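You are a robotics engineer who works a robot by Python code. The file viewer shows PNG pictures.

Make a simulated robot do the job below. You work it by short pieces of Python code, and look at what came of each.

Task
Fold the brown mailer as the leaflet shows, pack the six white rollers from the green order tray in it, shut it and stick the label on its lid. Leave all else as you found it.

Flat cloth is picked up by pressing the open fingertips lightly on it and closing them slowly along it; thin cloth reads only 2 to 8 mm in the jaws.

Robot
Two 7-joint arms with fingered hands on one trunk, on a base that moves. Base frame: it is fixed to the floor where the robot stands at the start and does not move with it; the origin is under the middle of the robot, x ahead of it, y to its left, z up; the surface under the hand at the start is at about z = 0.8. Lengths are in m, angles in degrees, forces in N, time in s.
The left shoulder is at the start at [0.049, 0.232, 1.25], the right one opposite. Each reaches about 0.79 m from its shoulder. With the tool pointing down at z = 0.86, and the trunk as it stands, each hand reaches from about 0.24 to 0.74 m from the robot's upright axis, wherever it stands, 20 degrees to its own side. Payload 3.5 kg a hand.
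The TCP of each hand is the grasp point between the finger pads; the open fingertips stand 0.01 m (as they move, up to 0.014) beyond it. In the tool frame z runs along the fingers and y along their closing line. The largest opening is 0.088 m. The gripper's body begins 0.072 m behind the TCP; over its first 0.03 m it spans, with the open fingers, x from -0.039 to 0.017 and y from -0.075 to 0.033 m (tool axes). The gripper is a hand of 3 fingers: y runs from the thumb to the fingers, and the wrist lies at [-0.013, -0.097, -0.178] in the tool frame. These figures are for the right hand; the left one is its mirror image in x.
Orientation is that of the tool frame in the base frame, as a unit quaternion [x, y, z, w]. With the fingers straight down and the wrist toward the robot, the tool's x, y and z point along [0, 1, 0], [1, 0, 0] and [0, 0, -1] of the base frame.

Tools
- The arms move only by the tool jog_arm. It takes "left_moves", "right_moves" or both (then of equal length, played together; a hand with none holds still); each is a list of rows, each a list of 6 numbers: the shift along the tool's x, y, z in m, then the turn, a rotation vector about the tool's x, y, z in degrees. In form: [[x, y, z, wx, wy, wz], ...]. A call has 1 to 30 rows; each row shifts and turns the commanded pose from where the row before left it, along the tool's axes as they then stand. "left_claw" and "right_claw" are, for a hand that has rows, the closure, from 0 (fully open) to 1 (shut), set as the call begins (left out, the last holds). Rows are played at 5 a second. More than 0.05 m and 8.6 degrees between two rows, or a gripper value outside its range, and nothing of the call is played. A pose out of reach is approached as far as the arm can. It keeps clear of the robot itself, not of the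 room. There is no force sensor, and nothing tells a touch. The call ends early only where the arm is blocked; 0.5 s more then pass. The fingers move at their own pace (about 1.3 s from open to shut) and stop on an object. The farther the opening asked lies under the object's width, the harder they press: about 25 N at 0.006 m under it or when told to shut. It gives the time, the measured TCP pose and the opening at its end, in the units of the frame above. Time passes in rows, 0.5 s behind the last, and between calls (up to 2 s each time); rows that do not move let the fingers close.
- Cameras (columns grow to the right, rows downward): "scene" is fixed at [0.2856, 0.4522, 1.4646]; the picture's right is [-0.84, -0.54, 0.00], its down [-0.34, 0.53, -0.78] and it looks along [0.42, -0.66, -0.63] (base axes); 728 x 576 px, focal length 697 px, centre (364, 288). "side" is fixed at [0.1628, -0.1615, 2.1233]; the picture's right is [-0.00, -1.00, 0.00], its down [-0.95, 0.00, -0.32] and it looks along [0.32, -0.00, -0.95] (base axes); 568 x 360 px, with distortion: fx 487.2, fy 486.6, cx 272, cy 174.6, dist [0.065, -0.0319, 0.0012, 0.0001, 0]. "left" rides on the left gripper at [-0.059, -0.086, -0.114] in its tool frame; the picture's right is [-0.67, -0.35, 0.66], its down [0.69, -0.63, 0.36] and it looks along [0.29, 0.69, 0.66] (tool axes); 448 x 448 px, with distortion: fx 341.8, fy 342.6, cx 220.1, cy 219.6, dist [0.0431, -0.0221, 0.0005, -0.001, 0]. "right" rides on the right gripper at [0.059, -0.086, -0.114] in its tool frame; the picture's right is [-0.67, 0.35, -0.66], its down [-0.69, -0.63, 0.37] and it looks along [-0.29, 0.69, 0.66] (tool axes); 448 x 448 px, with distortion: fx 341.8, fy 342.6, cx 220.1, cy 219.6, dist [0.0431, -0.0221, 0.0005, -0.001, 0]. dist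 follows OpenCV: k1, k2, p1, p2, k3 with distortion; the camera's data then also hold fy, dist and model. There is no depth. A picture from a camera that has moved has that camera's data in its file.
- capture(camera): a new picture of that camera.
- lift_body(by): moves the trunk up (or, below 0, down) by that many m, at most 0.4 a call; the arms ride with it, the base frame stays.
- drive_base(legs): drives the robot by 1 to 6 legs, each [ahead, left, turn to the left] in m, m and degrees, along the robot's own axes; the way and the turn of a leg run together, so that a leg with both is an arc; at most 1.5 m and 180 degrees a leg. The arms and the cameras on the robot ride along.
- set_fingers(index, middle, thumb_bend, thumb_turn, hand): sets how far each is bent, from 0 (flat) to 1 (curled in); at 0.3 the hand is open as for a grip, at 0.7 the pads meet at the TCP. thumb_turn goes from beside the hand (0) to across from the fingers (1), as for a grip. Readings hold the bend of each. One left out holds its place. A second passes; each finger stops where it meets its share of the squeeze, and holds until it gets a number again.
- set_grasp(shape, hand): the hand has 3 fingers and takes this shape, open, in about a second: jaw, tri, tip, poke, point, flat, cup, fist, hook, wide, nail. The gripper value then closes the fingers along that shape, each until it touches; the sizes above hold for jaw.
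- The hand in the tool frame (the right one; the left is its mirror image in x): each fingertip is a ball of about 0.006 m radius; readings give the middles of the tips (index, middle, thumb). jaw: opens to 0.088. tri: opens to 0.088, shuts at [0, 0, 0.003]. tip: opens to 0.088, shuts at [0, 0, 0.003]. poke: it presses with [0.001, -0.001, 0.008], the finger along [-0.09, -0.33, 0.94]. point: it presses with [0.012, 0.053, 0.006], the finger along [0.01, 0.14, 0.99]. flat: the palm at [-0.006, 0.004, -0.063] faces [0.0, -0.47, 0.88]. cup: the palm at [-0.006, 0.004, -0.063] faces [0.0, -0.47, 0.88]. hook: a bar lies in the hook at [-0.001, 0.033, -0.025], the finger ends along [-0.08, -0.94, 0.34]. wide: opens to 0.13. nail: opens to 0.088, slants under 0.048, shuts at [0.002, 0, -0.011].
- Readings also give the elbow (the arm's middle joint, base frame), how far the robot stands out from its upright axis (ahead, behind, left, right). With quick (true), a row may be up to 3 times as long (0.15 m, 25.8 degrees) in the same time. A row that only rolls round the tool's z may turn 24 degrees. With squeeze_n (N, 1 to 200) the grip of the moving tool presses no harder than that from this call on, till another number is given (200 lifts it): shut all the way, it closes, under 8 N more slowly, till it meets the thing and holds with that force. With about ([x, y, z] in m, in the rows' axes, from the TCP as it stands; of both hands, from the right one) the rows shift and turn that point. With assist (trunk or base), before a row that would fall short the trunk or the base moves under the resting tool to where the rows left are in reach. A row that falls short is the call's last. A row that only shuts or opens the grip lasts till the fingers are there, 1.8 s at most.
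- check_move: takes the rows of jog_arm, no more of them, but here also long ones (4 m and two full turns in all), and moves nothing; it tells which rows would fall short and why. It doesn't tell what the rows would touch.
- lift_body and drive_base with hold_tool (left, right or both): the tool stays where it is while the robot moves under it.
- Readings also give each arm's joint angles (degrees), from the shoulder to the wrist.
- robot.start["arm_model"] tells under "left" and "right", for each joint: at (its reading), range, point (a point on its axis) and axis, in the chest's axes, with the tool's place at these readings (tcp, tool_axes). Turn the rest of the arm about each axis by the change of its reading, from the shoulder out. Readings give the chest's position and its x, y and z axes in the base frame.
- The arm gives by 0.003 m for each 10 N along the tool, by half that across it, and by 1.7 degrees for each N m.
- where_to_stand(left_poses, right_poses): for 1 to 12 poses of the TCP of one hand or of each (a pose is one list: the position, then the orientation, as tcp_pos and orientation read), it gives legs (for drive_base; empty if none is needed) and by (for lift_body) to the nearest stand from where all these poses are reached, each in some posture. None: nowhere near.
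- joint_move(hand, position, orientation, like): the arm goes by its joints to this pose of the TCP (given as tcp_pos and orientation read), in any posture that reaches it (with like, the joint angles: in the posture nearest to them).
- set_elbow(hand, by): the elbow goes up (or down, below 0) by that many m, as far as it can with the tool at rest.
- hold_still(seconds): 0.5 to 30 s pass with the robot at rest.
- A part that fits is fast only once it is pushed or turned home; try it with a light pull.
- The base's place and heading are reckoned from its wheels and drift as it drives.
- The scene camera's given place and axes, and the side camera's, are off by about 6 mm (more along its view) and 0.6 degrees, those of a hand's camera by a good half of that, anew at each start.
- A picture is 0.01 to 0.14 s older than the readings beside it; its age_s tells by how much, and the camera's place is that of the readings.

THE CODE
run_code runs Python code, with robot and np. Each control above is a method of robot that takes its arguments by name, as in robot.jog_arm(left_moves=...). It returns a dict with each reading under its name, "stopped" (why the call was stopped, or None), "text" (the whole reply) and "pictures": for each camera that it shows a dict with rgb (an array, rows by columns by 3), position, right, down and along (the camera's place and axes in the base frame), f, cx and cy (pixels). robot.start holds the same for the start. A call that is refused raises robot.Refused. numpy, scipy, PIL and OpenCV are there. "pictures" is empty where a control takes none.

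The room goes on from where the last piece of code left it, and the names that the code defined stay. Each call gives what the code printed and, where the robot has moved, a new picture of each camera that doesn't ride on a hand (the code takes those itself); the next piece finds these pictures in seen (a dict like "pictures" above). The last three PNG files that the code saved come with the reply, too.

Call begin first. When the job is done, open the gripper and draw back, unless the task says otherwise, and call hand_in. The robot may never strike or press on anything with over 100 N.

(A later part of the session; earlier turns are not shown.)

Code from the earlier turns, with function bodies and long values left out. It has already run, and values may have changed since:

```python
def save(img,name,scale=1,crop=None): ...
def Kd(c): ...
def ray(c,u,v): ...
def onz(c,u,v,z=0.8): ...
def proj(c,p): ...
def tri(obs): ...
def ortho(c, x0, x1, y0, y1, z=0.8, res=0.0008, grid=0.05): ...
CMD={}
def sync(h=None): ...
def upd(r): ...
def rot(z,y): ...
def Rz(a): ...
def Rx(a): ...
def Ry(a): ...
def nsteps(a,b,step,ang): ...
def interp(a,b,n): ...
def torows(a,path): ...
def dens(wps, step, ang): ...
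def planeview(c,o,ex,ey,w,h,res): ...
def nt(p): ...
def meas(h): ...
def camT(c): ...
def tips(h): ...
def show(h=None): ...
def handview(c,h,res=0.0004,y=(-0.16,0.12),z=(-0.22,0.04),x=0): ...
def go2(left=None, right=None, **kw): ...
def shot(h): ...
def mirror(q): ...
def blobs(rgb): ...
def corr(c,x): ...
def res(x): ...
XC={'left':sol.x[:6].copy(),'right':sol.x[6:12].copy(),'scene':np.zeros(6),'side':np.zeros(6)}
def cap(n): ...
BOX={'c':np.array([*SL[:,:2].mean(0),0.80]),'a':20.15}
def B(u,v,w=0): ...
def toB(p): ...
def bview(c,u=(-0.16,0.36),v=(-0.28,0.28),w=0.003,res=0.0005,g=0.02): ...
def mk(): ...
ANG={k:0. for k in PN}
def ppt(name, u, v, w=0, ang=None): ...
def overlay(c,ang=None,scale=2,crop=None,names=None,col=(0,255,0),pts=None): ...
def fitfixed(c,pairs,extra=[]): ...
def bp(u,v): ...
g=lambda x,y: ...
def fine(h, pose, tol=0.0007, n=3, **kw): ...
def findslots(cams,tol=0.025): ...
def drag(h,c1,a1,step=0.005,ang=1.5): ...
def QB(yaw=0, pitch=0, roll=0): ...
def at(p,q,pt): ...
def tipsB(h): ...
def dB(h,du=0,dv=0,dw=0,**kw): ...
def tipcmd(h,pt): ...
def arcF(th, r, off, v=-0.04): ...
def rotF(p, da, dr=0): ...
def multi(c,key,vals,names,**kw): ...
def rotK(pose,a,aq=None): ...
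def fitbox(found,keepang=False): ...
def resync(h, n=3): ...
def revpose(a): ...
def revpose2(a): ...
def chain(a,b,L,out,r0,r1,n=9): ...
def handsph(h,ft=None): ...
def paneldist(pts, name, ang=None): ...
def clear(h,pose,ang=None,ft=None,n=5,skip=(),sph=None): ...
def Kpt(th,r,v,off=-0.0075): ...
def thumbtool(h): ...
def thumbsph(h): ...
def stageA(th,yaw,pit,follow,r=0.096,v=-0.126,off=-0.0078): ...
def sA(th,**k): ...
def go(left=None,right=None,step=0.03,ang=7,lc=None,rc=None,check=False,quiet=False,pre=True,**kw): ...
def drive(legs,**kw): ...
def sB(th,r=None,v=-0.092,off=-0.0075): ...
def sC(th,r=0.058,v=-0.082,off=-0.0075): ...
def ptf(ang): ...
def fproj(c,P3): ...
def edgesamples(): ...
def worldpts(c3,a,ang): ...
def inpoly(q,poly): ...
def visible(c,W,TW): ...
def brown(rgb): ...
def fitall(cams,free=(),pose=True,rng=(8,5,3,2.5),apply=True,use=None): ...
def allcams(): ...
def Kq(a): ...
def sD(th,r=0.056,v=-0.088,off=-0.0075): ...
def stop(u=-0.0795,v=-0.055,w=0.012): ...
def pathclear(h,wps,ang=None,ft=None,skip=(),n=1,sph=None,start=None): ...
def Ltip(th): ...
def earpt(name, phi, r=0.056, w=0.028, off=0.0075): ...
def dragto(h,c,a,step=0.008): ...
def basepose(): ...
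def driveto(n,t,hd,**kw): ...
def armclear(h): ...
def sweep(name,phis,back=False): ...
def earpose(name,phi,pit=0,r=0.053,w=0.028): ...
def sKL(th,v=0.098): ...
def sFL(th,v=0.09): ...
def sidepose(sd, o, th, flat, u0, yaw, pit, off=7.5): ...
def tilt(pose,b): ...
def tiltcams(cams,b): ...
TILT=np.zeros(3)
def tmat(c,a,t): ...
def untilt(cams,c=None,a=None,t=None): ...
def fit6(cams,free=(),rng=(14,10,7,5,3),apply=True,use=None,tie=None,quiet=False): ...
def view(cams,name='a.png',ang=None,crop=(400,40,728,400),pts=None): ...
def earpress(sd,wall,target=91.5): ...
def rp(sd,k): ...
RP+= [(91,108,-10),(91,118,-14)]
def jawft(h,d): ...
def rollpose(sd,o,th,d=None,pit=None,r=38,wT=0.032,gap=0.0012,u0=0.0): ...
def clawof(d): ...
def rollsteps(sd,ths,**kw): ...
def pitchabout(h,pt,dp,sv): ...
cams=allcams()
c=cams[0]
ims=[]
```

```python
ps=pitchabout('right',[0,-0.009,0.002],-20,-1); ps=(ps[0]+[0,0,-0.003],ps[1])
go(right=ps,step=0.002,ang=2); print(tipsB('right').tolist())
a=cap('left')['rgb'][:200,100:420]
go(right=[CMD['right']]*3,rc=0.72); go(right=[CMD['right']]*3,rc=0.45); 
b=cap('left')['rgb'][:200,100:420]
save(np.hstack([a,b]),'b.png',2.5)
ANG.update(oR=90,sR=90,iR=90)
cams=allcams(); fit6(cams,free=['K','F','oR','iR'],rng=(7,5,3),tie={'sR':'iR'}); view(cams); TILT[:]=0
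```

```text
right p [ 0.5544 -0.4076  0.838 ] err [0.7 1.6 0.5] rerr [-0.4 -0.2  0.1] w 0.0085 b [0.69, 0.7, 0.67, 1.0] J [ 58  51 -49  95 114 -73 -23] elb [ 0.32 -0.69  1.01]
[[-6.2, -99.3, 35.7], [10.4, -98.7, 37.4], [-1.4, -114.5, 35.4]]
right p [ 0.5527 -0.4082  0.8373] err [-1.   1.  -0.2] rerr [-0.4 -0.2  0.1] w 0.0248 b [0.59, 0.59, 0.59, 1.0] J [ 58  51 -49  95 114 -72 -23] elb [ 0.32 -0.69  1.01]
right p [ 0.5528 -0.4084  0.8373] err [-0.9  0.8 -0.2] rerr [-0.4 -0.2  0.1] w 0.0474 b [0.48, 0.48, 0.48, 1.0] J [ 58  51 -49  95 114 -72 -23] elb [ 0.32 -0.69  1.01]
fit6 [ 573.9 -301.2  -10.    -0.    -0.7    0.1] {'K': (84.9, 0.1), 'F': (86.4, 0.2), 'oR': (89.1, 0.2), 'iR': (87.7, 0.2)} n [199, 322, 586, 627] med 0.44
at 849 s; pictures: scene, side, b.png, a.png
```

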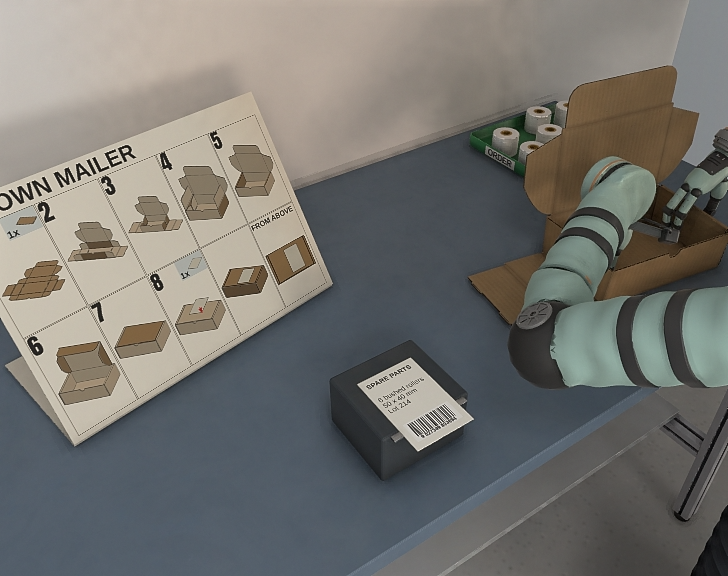

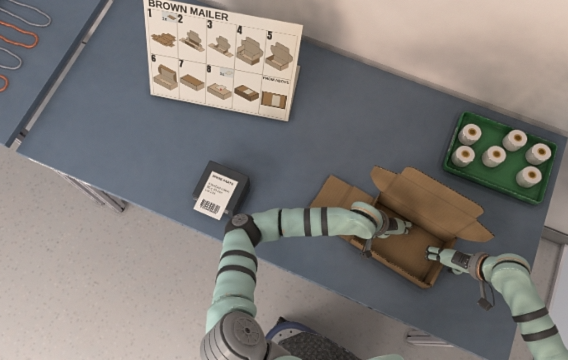

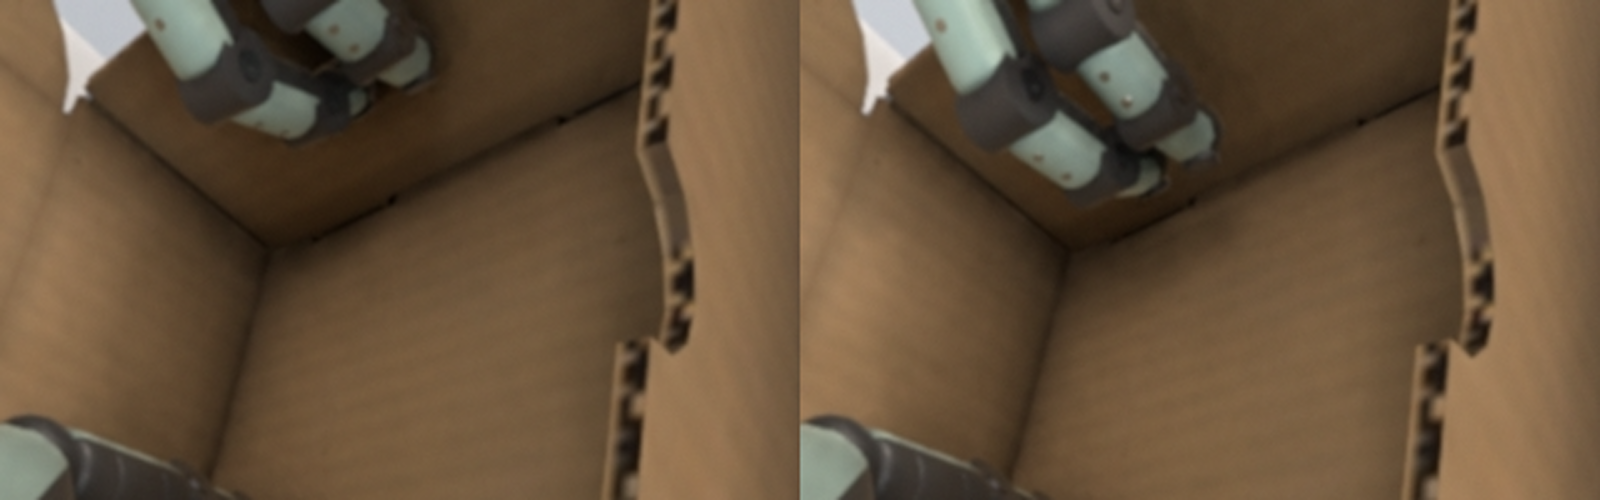

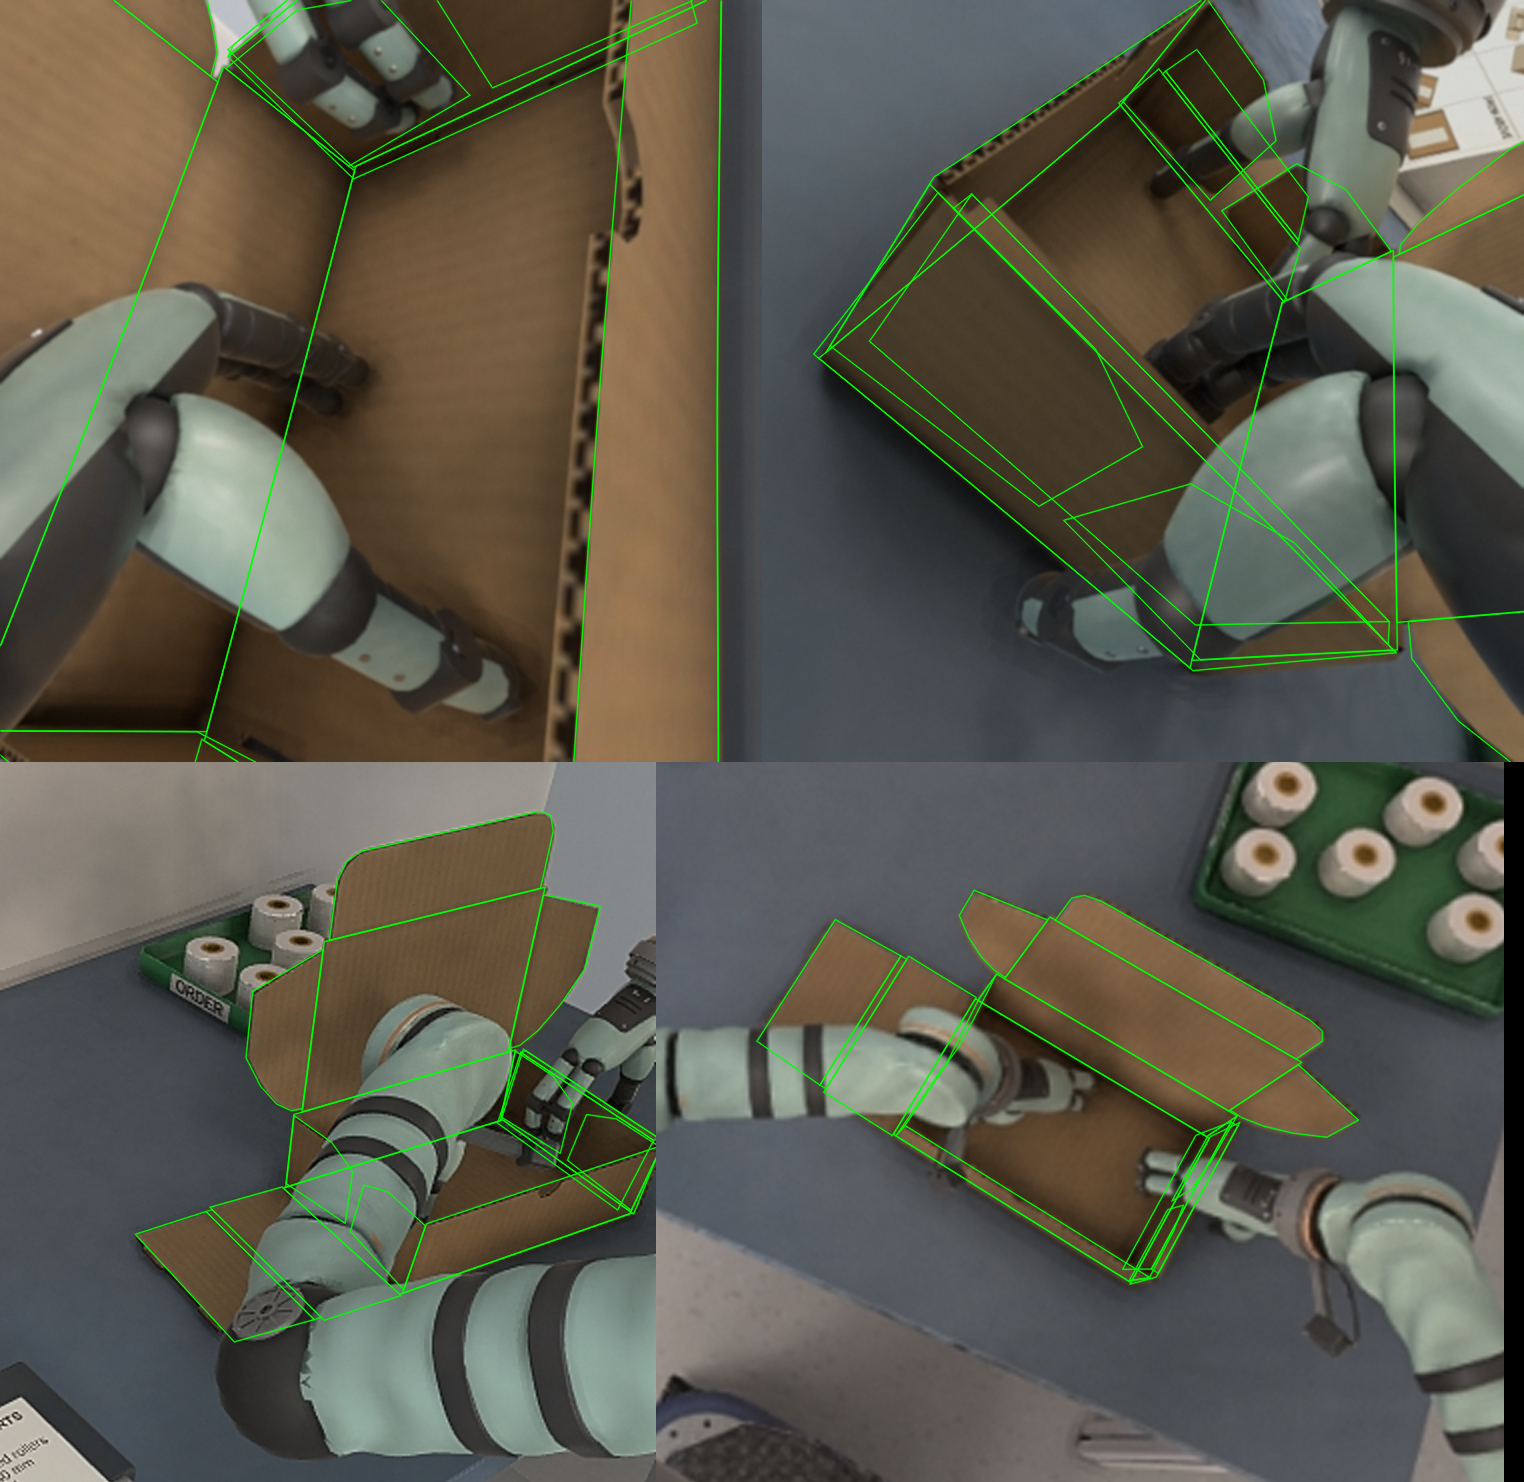

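```python
ANG.update(oR=90,sR=90,iR=90,eKR=90,eFR=90)
go(left=[(B(0.0,0.035,0.11),QB(-45)),(B(-0.06,0.08,0.14),QB(-45))]); print(armclear('left'))
go(right=(B(0.01,-0.1095,0.042),QB(85,0)),step=0.005,ang=2)
go(right=[CMD['right']]*5,rc=1,squeeze_n=15)
dragto('right',(0.555,-0.445),2)
go(right=[CMD['right']]*4,rc=0.55)
go(right=[(CMD['right'][0]+[0,0,0.075],None)])
cams=allcams(); fitall(cams,rng=(18,14,10,7,5,3)); fitall(cams,free=['K','F'],rng=(10,7,5,3)); view(cams)
```

```text
left p [ 0.5287 -0.2114  0.9425] err [0.  0.6 2.5] rerr [ 0.1  0.2 -0.4] w 0.0788 b [0.31, 0.3, 0.36, 0.98] J [ 62  53 -42 124  91 -89  52] elb [0.41 0.14 1.03]
{'disp': 83, 'table': 173, 'leaflet': 286, 'tray': 424}
right p [ 0.5639 -0.4106  0.8422] err [-0.9  0.2  0.2] rerr [-0.5 -0.   0.2] w 0.0474 b [0.48, 0.48, 0.48, 1.0] J [ 61  51 -51  95 110 -72 -15] elb [ 0.33 -0.69  1.02]
right p [ 0.564  -0.4107  0.8423] err [-0.8  0.1  0.3] rerr [-0.5 -0.   0.2] w 0.0024 b [0.7, 0.68, 0.68, 1.0] J [ 61  51 -51  95 110 -72 -16] elb [ 0.33 -0.69  1.02]
right p [ 0.5688 -0.5536  0.8436] err [-0.   0.5  1.6] rerr [-0.2  0.1 -0. ] w 0.0024 b [0.69, 0.69, 0.68, 1.0] J [ 57  59 -44  78 134 -91 -45] elb [ 0.3  -0.72  1.04]
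right p [ 0.569  -0.5536  0.8438] err [0.2 0.5 1.8] rerr [-0.2  0.1 -0. ] w 0.0379 b [0.52, 0.52, 0.52, 1.0] J [ 57  59 -44  78 134 -91 -45] elb [ 0.3  -0.72  1.04]
right p [ 0.5683 -0.5532  0.9184] err [-0.5  0.9  1.4] rerr [-0.2  0.1 -0. ] w 0.0379 b [0.52, 0.52, 0.52, 1.0] J [ 64  64 -43  82 141 -97 -36] elb [ 0.3  -0.73  1.07]
fit [ 565.  -444.1   -4.1] {} n [475, 401, 391, 759] med 0.67
fit [ 565.8 -444.    -4. ] {'K': (85.8, 0.1), 'F': (86.2, 0.2)} n [479, 415, 388, 757] med 0.62
at 867 s; pictures: scene, side, a.png
```

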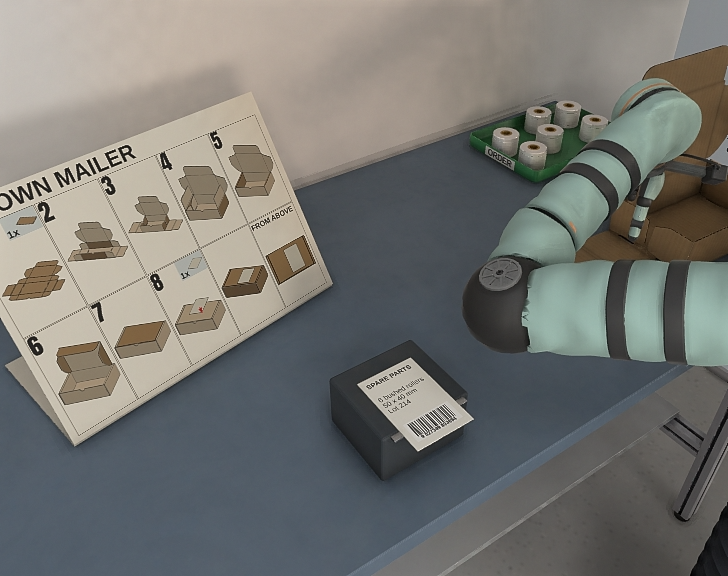

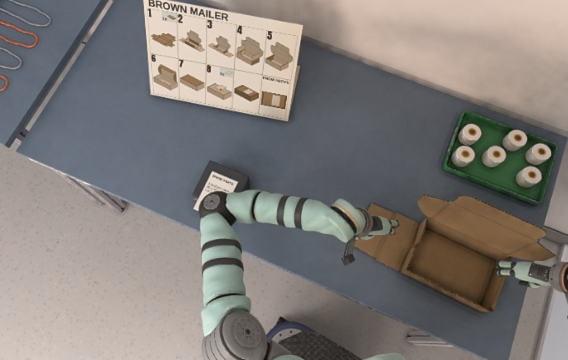

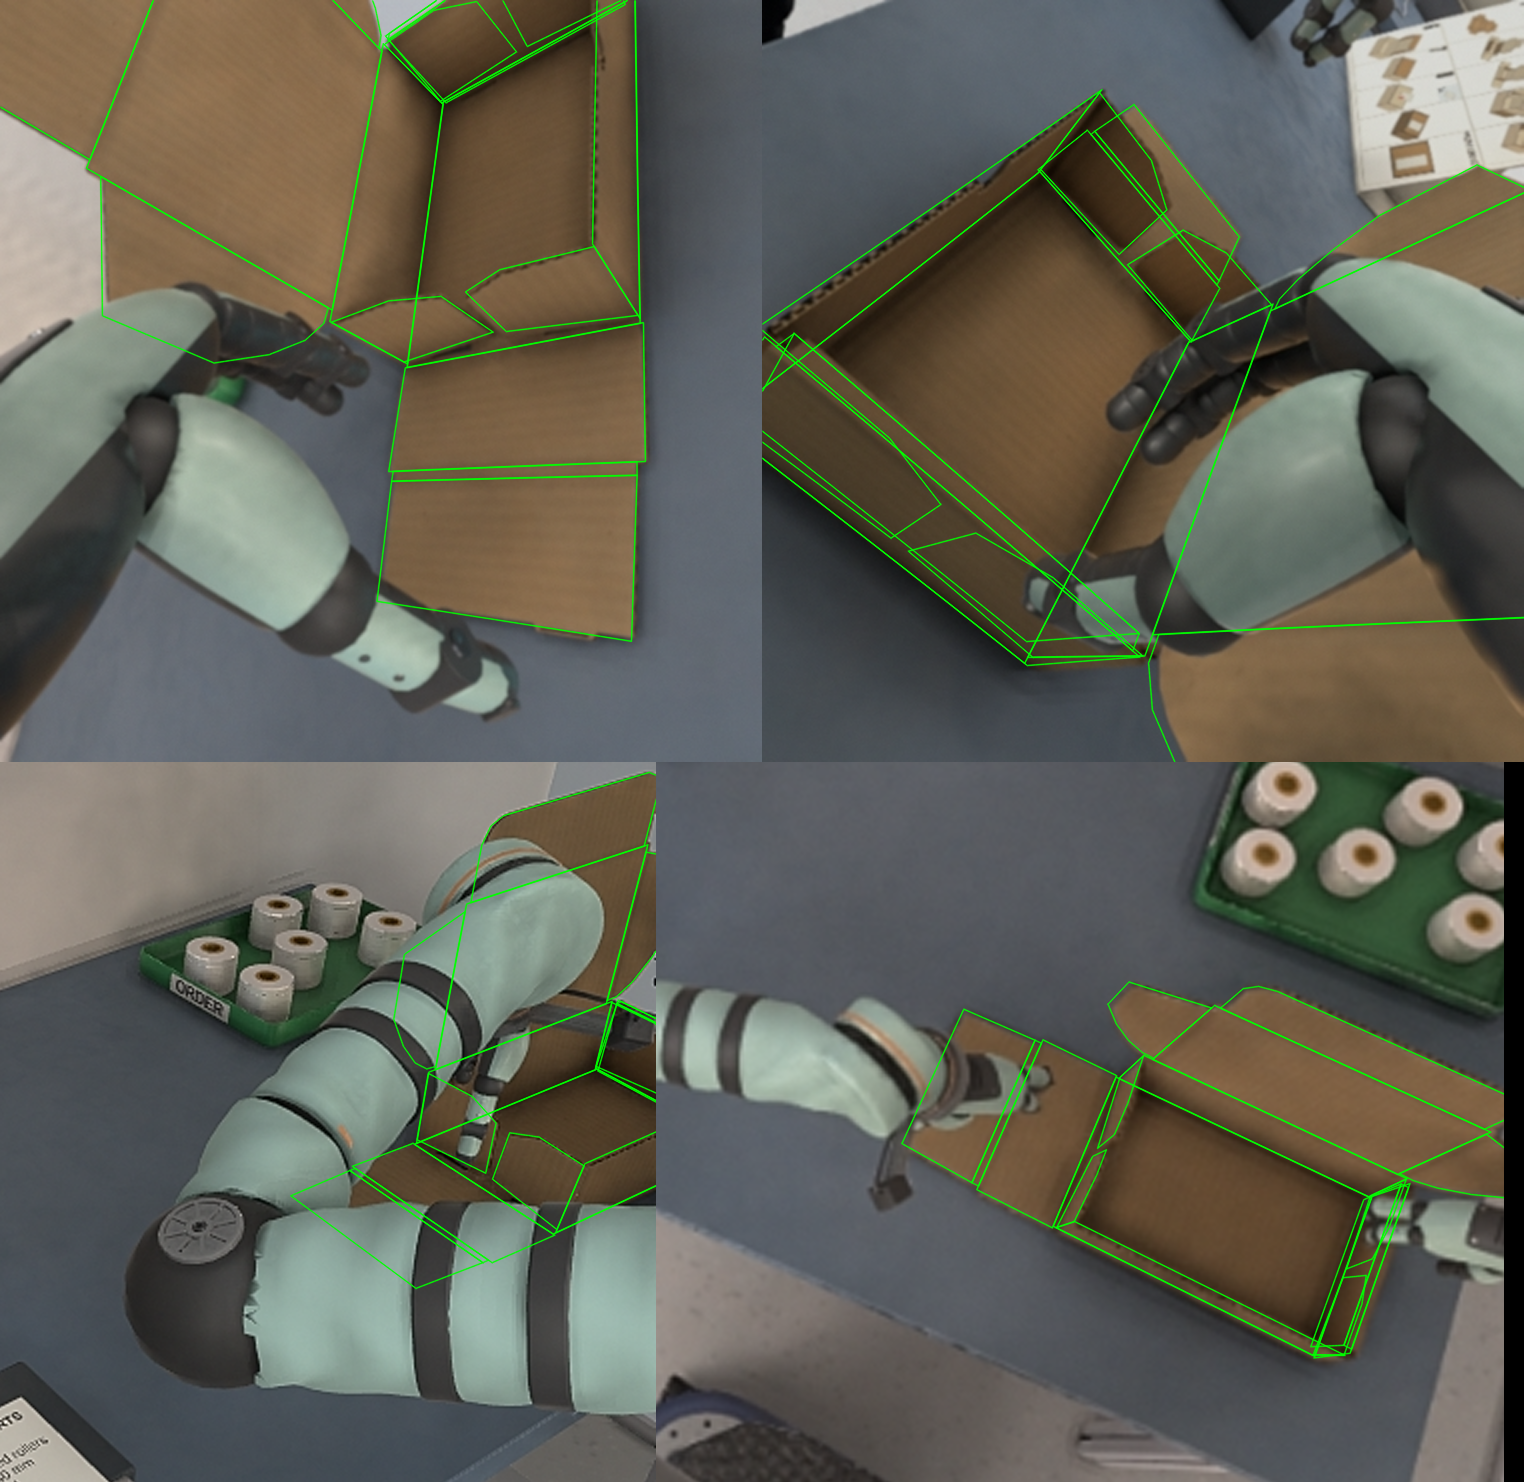

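```python
go(right=[(B(-0.03,-0.06,0.125),QB(45))])
r=driveto(0.08,-0.385,-4,hold_tool='both'); show()
r=upd(robot.set_grasp(shape='flat',hand='left')); r=upd(robot.hold_still(seconds=1.0)); LF=np.array(r['left_fingertips']); print(LF)
qE=QB(-84,13)
go(right=[(B(-0.075,-0.028,0.115),QB(-5))],left=[at(B(-0.015,0.27,0.11),qE,LF[1])]); print(armclear('left'),armclear('right'))
cams=allcams(); fitall(cams[2:],apply=False); fitall(cams[:2],apply=False); fitall(cams,free=['K','F','eKL','eFL']); view(cams)
pre=[at(B(-0.015,0.275,0.0105),qE,LF[1]),at(B(-0.015,0.226,0.0105),qE,LF[1])]
print(pathclear('left',pre,n=4,ft=LF))
print(go(left=pre+[rp('L',k)[0] for k in range(len(RP))],check=True))
```

```text
right p [ 0.5332 -0.5011  0.9258] err [1.5 0.7 0.8] rerr [-0.4  0.1 -0.2] w 0.0379 b [0.52, 0.52, 0.52, 1.0] J [ 60  77 -48 117  99 -64  25] elb [ 0.25 -0.76  1.1 ]
base [ 0.0756 -0.3832] -4.100000000000001 [0.514, 0.244, 0.579, 0.495]
left p [ 0.5281 -0.2102  0.9429] err [0. 0. 0.] rerr [0. 0. 0.] w 0.0788 b [0.31, 0.3, 0.36, 0.98] J [ 43  74 -25 127 103 -77  28] elb [0.32 0.1  1.06]
right p [ 0.5337 -0.5     0.9247] err [0. 0. 0.] rerr [0. 0. 0.] w 0.0379 b [0.52, 0.52, 0.52, 1.0] J [ 71  59 -57 124  84 -76  57] elb [ 0.35 -0.84  1.08]
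[[-0.009   0.0778 -0.0166]
 [ 0.0083  0.089  -0.0153]
 [-0.0341  0.0485 -0.04  ]]
left p [ 0.5565 -0.0903  0.8743] err [-1.9  0.4 -0.8] rerr [-0.1 -0.1 -0.1] w 0.0001 b [0.02, 0.0, 0.32, 0.0] J [ 28  67 -12  91 144 -94 -45] elb [0.28 0.11 1.01]
right p [ 0.4882 -0.4655  0.9162] err [-0.9  1.3  1.2] rerr [-0.1 -0.2 -0.1] w 0.0379 b [0.52, 0.52, 0.52, 1.0] J [  89   43  -77  132   92 -124  153] elb [ 0.42 -0.75  1.12]
{'disp': 81, 'table': 158, 'leaflet': 169, 'tray': 441} {'disp': 577, 'table': 243, 'leaflet': 626, 'tray': 420}
fit [ 565.7 -446.    -3.6] {} n [626, 705] med 0.46
fit [ 565.6 -441.    -3.6] {} n [567, 178] med 0.54
fit [ 565.1 -444.7   -3.5] {'K': (85.3, 0.0), 'F': (85.7, 0.2), 'eKL': (94.5, 0.3), 'eFL': (90.6, 0.4)} n [538, 191, 631, 694] med 0.5
[[(3.0, 'table', 'index'), (15.0, 'iL', 'middle'), (39.6, 'disp', 'wrist'), (80.8, 'sL', 'middle')], [(-3.9, 'iL', 'index'), (3.0, 'table', 'index'), (41.8, 'sL', 'middle'), (47.8, 'oL', 'middle')]]
24 rows: every row is in reach
True
at 879 s; pictures: scene, side, a.png
```

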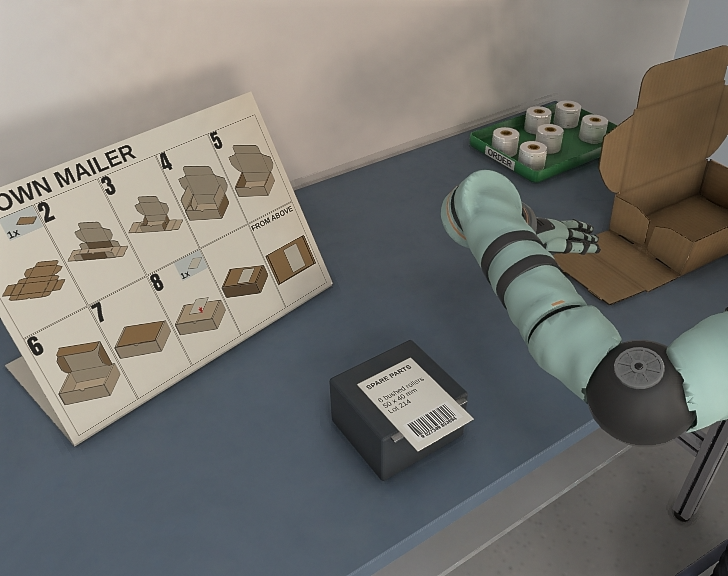

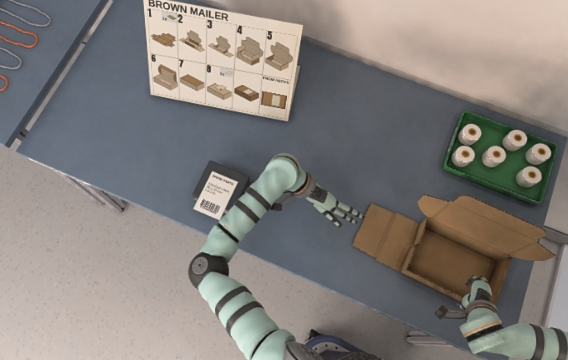

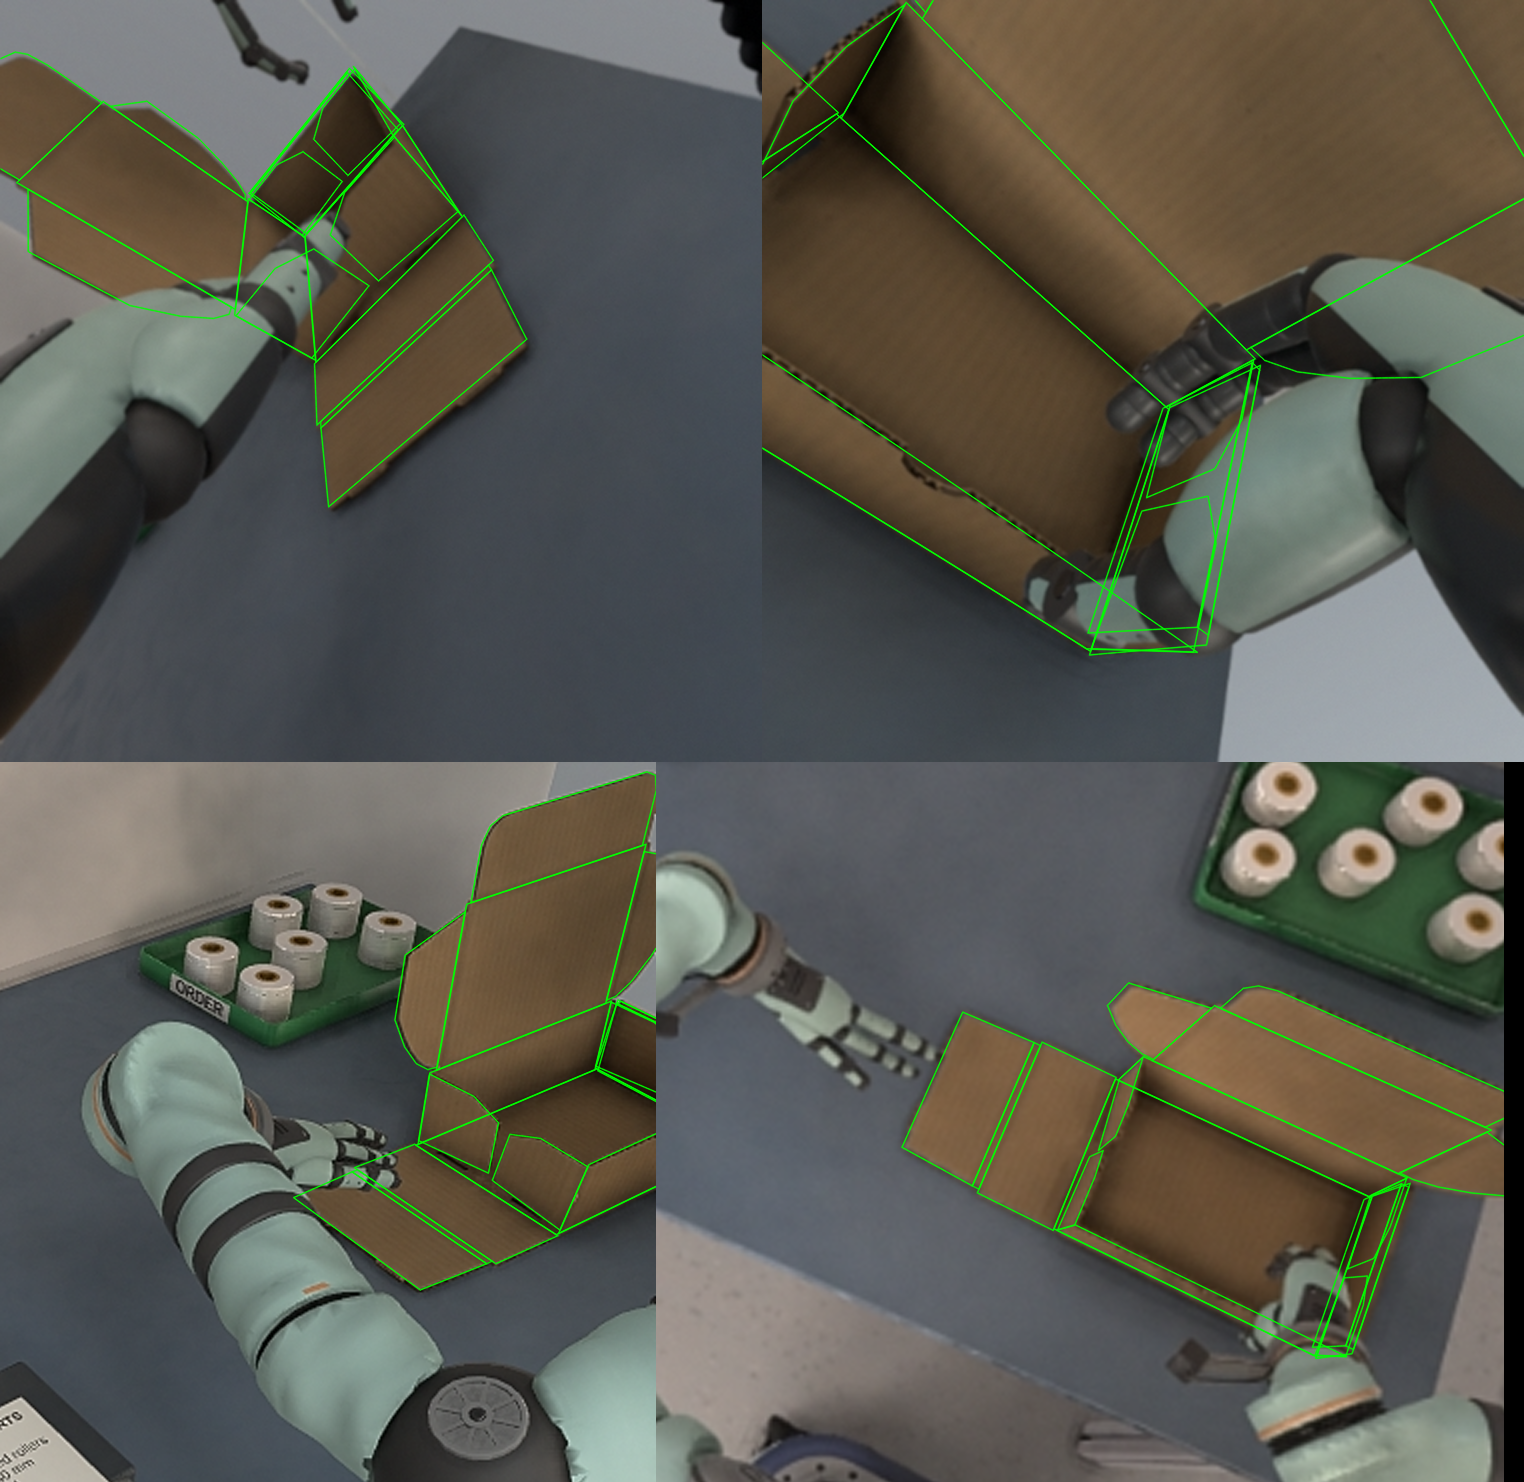

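```python
DR={'Q':Rz(0),'d':np.zeros(3)}
def cap(n):
    r=robot.capture(camera=n); k=corr(camT(r['pictures'][n]),XC[n])
    if n in('scene','side'):
        k=dict(k); k['position']=DR['Q'].apply(k['position'])+DR['d']
        for a in ('right','down','along'): k[a]=DR['Q'].apply(k[a])
    return k
def redrift(cams,rot=True):
    fitall(cams[2:],rng=(10,7,5,3)); c1,a1=BOX['c'].copy(),BOX['a']
    fitall(cams[:2],rng=(10,7,5,3)); c2,a2=BOX['c'].copy(),BOX['a']
    Q=Rz(a2-a1 if rot else 0); d=c2-Q.apply(c1)
    DR['d']=Q.apply(DR['d'])+d; DR['Q']=Q*DR['Q']; print('drift',np.round((c2-c1)*1000,1),round(a2-a1,2))
redrift(cams,rot=False)
cams=allcams(); fitall(cams,free=['K','F','eKL','eFL'])
go(left=at(B(-0.015,0.275,0.05),qE,LF[1]),step=0.02); print(armclear('left'))
go(left=at(B(-0.015,0.275,0.025),qE,LF[1]),step=0.02); resync('left'); print(armclear('left'))
go(left=at(B(-0.015,0.275,0.0115),qE,LF[1]),step=0.005); print(armclear('left'),tipsB('left'))
resync('right')
go(right=(B(-0.0748,-0.028,0.047),QB(-4)),step=0.012)
go(right=[CMD['right']]*4,rc=1,squeeze_n=15)
HOLD=CMD['right']
go(right=[tilt(HOLD,b) for b in (4,8,12,16)],step=0.005,ang=2)
BOX0=(BOX['c'].copy(),BOX['a'])
TILT[:]=[0,16,20];BOX['c']=B(0.003,0,0)
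cams=allcams(); fit6(cams,free=['K','F','oL']); fit6(cams,free=['K','F','oL']); view(cams); print(tipsB('left'))
```

```text
fit [ 565.3 -446.7   -3.6] {} n [690, 695] med 0.5
fit [ 565.5 -441.2   -3.6] {} n [583, 193] med 0.61
drift [0.2 5.5 0. ] 0.02
fit [ 565.4 -441.5   -3.6] {'K': (85.2, 0.0), 'F': (85.6, 0.2), 'eKL': (94.1, 0.3), 'eFL': (88.6, 0.4)} n [574, 189, 682, 685] med 0.5
left p [ 0.5581 -0.0843  0.8138] err [ 1.7 -1.2 -1.3] rerr [-0.1 -0.1  0. ] w 0.0001 b [0.02, 0.0, 0.32, 0.0] J [ 25  61 -14  86 139 -93 -52] elb [0.28 0.09 0.98]
{'disp': 45, 'table': 115, 'leaflet': 167, 'tray': 429}
left p [ 0.5582 -0.0853  0.7878] err [ 1.8 -2.1 -2.3] rerr [-0.2 -0.1 -0.1] w 0.0001 b [0.02, 0.0, 0.32, 0.0] J [ 25  58 -14  82 137 -93 -55] elb [0.28 0.08 0.97]
{'disp': 34, 'table': 91, 'leaflet': 166, 'tray': 425}
left p [ 0.557  -0.0836  0.778 ] err [ 0.5 -0.5  1.4] rerr [-0.1 -0.1  0. ] w 0.0001 b [0.02, 0.0, 0.32, 0.0] J [ 25  58 -14  81 136 -93 -56] elb [0.28 0.08 0.96]
{'disp': 29, 'table': 79, 'leaflet': 168, 'tray': 423} [[-32.8 284.   11.7]
 [-14.5 274.6  13. ]
 [-61.1 315.3  27.9]]
right p [ 0.4884 -0.4642  0.8467] err [-0.6  0.6 -0.3] rerr [ 0.2  0.  -0.1] w 0.0379 b [0.52, 0.52, 0.52, 1.0] J [  78   41  -80  128   76 -120  147] elb [ 0.41 -0.75  1.06]
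right p [ 0.4887 -0.4638  0.8468] err [-0.3  0.9 -0.2] rerr [ 0.2 -0.1 -0.1] w 0.0 b [0.7, 0.71, 0.69, 1.0] J [  78   40  -80  128   76 -120  147] elb [ 0.41 -0.75  1.06]
right p [ 0.5084 -0.4671  0.8859] err [ 0.8 -1.2  0.4] rerr [-0.1  0.2  0. ] w 0.0 b [0.7, 0.71, 0.69, 1.0] J [  84   43  -72  117   98 -112  130] elb [ 0.42 -0.75  1.09]
fit6 [ 563.8 -441.1   -2.2   -0.1   15.2   18.9] {'K': (84.2, 0.1), 'F': (86.1, 0.2), 'oL': (1.2, 0.1)} n [265, 171, 748, 694] med 0.46
fit6 [ 563.8 -441.1   -2.2   -0.1   15.2   19. ] {'K': (84.3, 0.1), 'F': (86.1, 0.2), 'oL': (1.2, 0.1)} n [264, 169, 749, 695] med 0.46
[[-24.3 284.3  11.8]
 [ -6.2 274.4  13.1]
 [-51.8 316.2  28. ]]
at 891 s; pictures: scene, side, a.png
```

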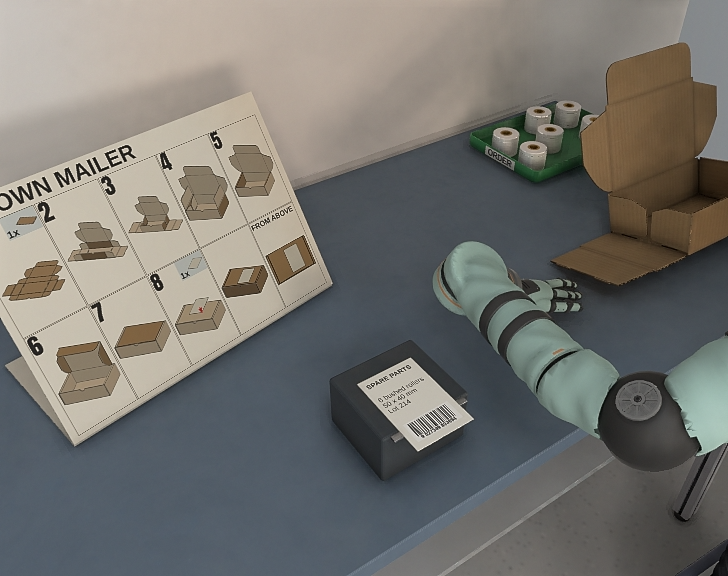

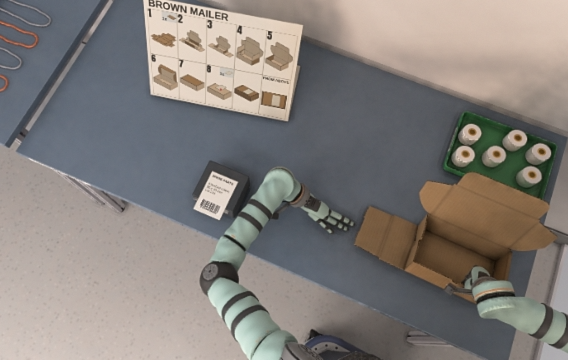

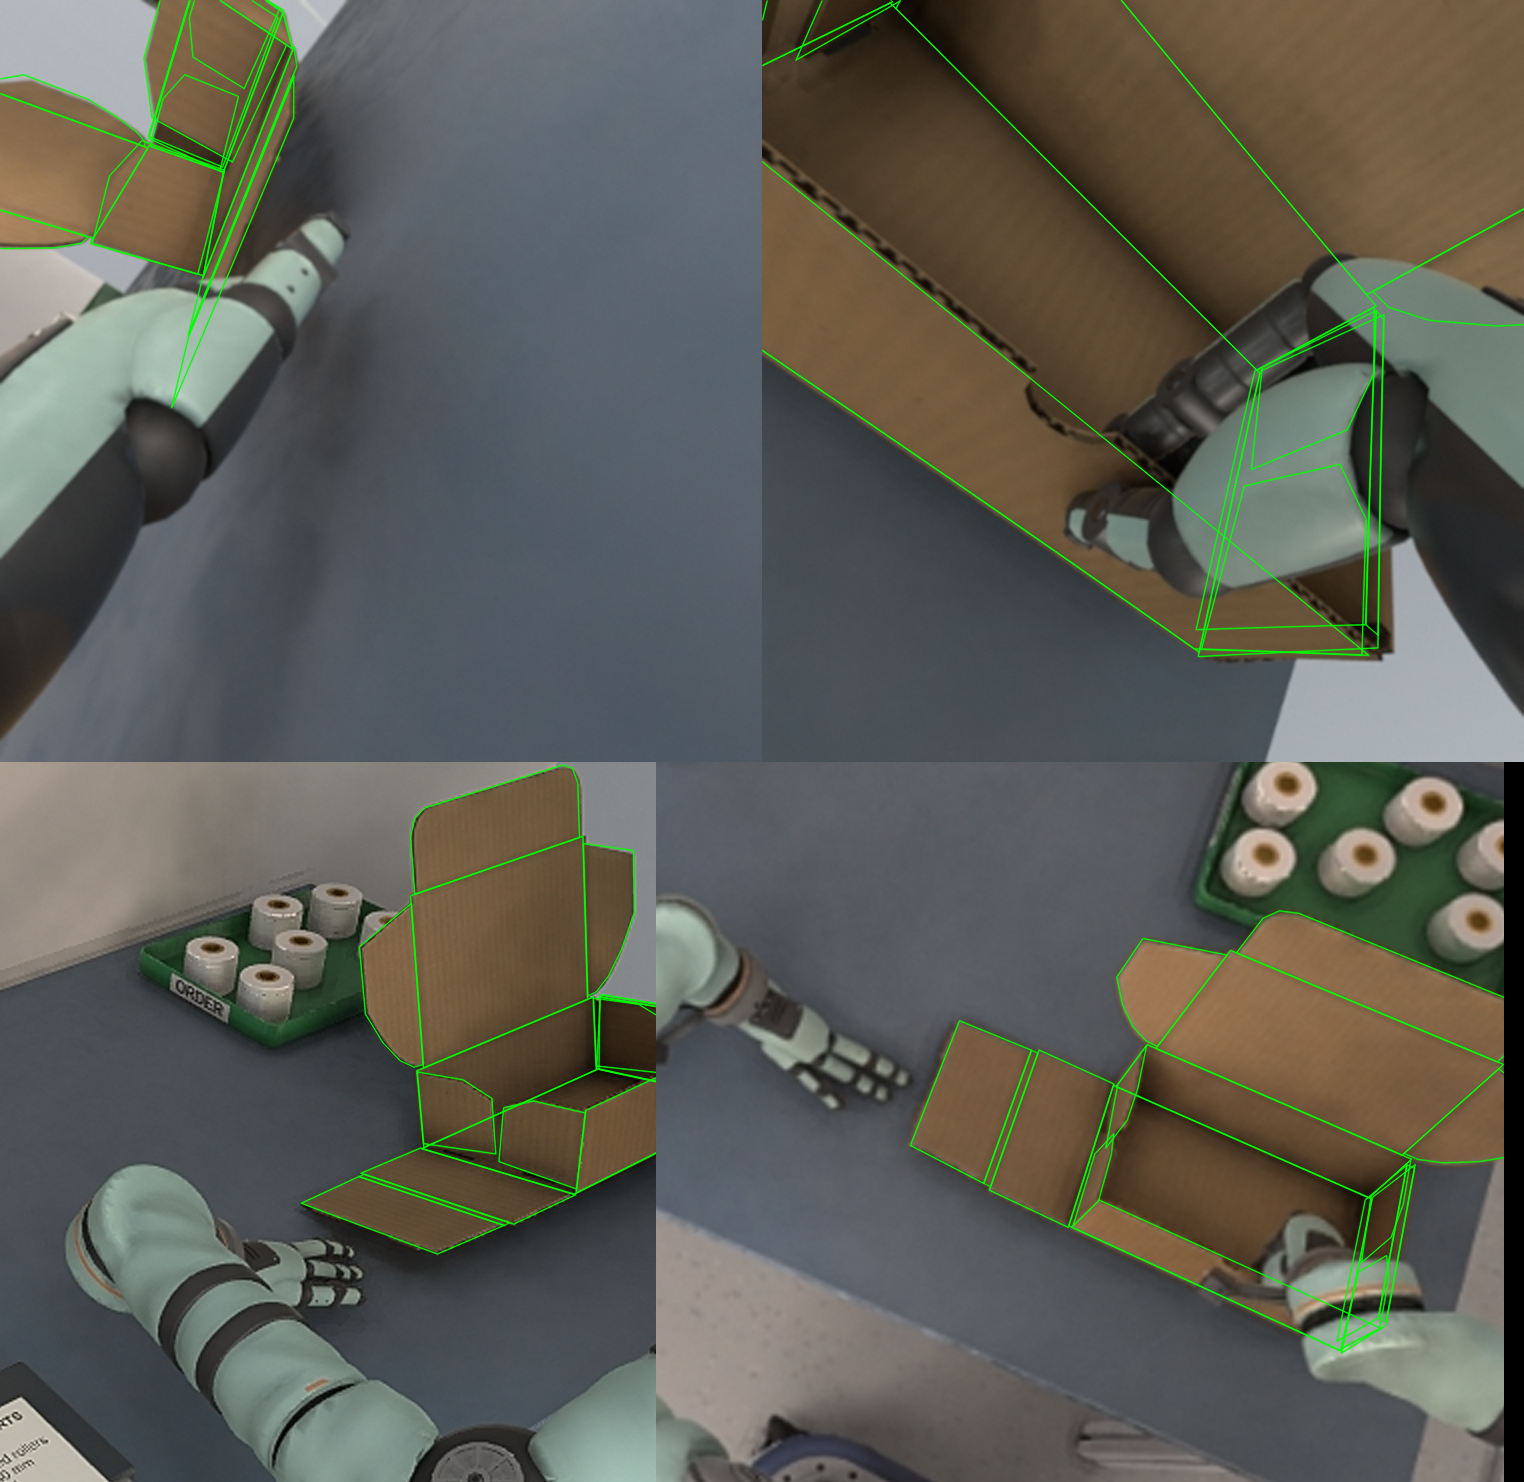

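```python
go(left=at(B(-0.012,0.233,0.0105),qE,LF[1]),step=0.005)
go(right=HOLD,step=0.004,ang=2)
go(right=[CMD['right']]*4,rc=0.55)
go(right=[(CMD['right'][0]+[0,0,0.085],None)],step=0.015)
TILT[:]=[0,0,1];BOX['c']=B(-0.002,0,0);ANG['oL']=8
cams=allcams(); fit6(cams,free=['K','F','oL']); fit6(cams,free=['K','F','oL']); view(cams); print(tipsB('left'))
```

```text
left p [ 0.5491 -0.1237  0.7765] err [-0.5  1.2  0.9] rerr [-0.1 -0.1  0. ] w 0.0001 b [0.02, 0.01, 0.32, 0.0] J [ 24  56 -16  88 131 -88 -52] elb [0.28 0.08 0.95]
right p [ 0.49   -0.464   0.8475] err [1.  0.7 0.5] rerr [ 0.2  0.1 -0.2] w 0.0 b [0.7, 0.71, 0.69, 1.0] J [  79   41  -81  128   76 -119  147] elb [ 0.41 -0.75  1.06]
right p [ 0.4901 -0.4642  0.8472] err [1.1 0.6 0.2] rerr [ 0.2  0.1 -0.2] w 0.0394 b [0.52, 0.53, 0.52, 1.0] J [  79   41  -81  128   76 -119  147] elb [ 0.41 -0.75  1.06]
right p [ 0.4877 -0.4637  0.932 ] err [-1.3  1.   0. ] rerr [ 0.2  0.1 -0.2] w 0.0394 b [0.52, 0.53, 0.52, 1.0] J [  90   45  -74  132   94 -124  150] elb [ 0.42 -0.75  1.13]
fit6 [ 562.3 -441.    -3.     1.4   -0.9    2.7] {'K': (84.5, 0.1), 'F': (86.0, 0.2), 'oL': (8.1, 0.1)} n [342, 253, 708, 684] med 0.45
fit6 [ 562.2 -441.    -3.     1.4   -0.9    2.7] {'K': (84.5, 0.1), 'F': (86.0, 0.2), 'oL': (8.1, 0.1)} n [342, 251, 713, 683] med 0.46
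[[-32.8 243.6  10. ]
 [-14.6 234.   11.3]
 [-60.8 275.1  26.2]]
at 900 s; pictures: scene, side, a.png
```

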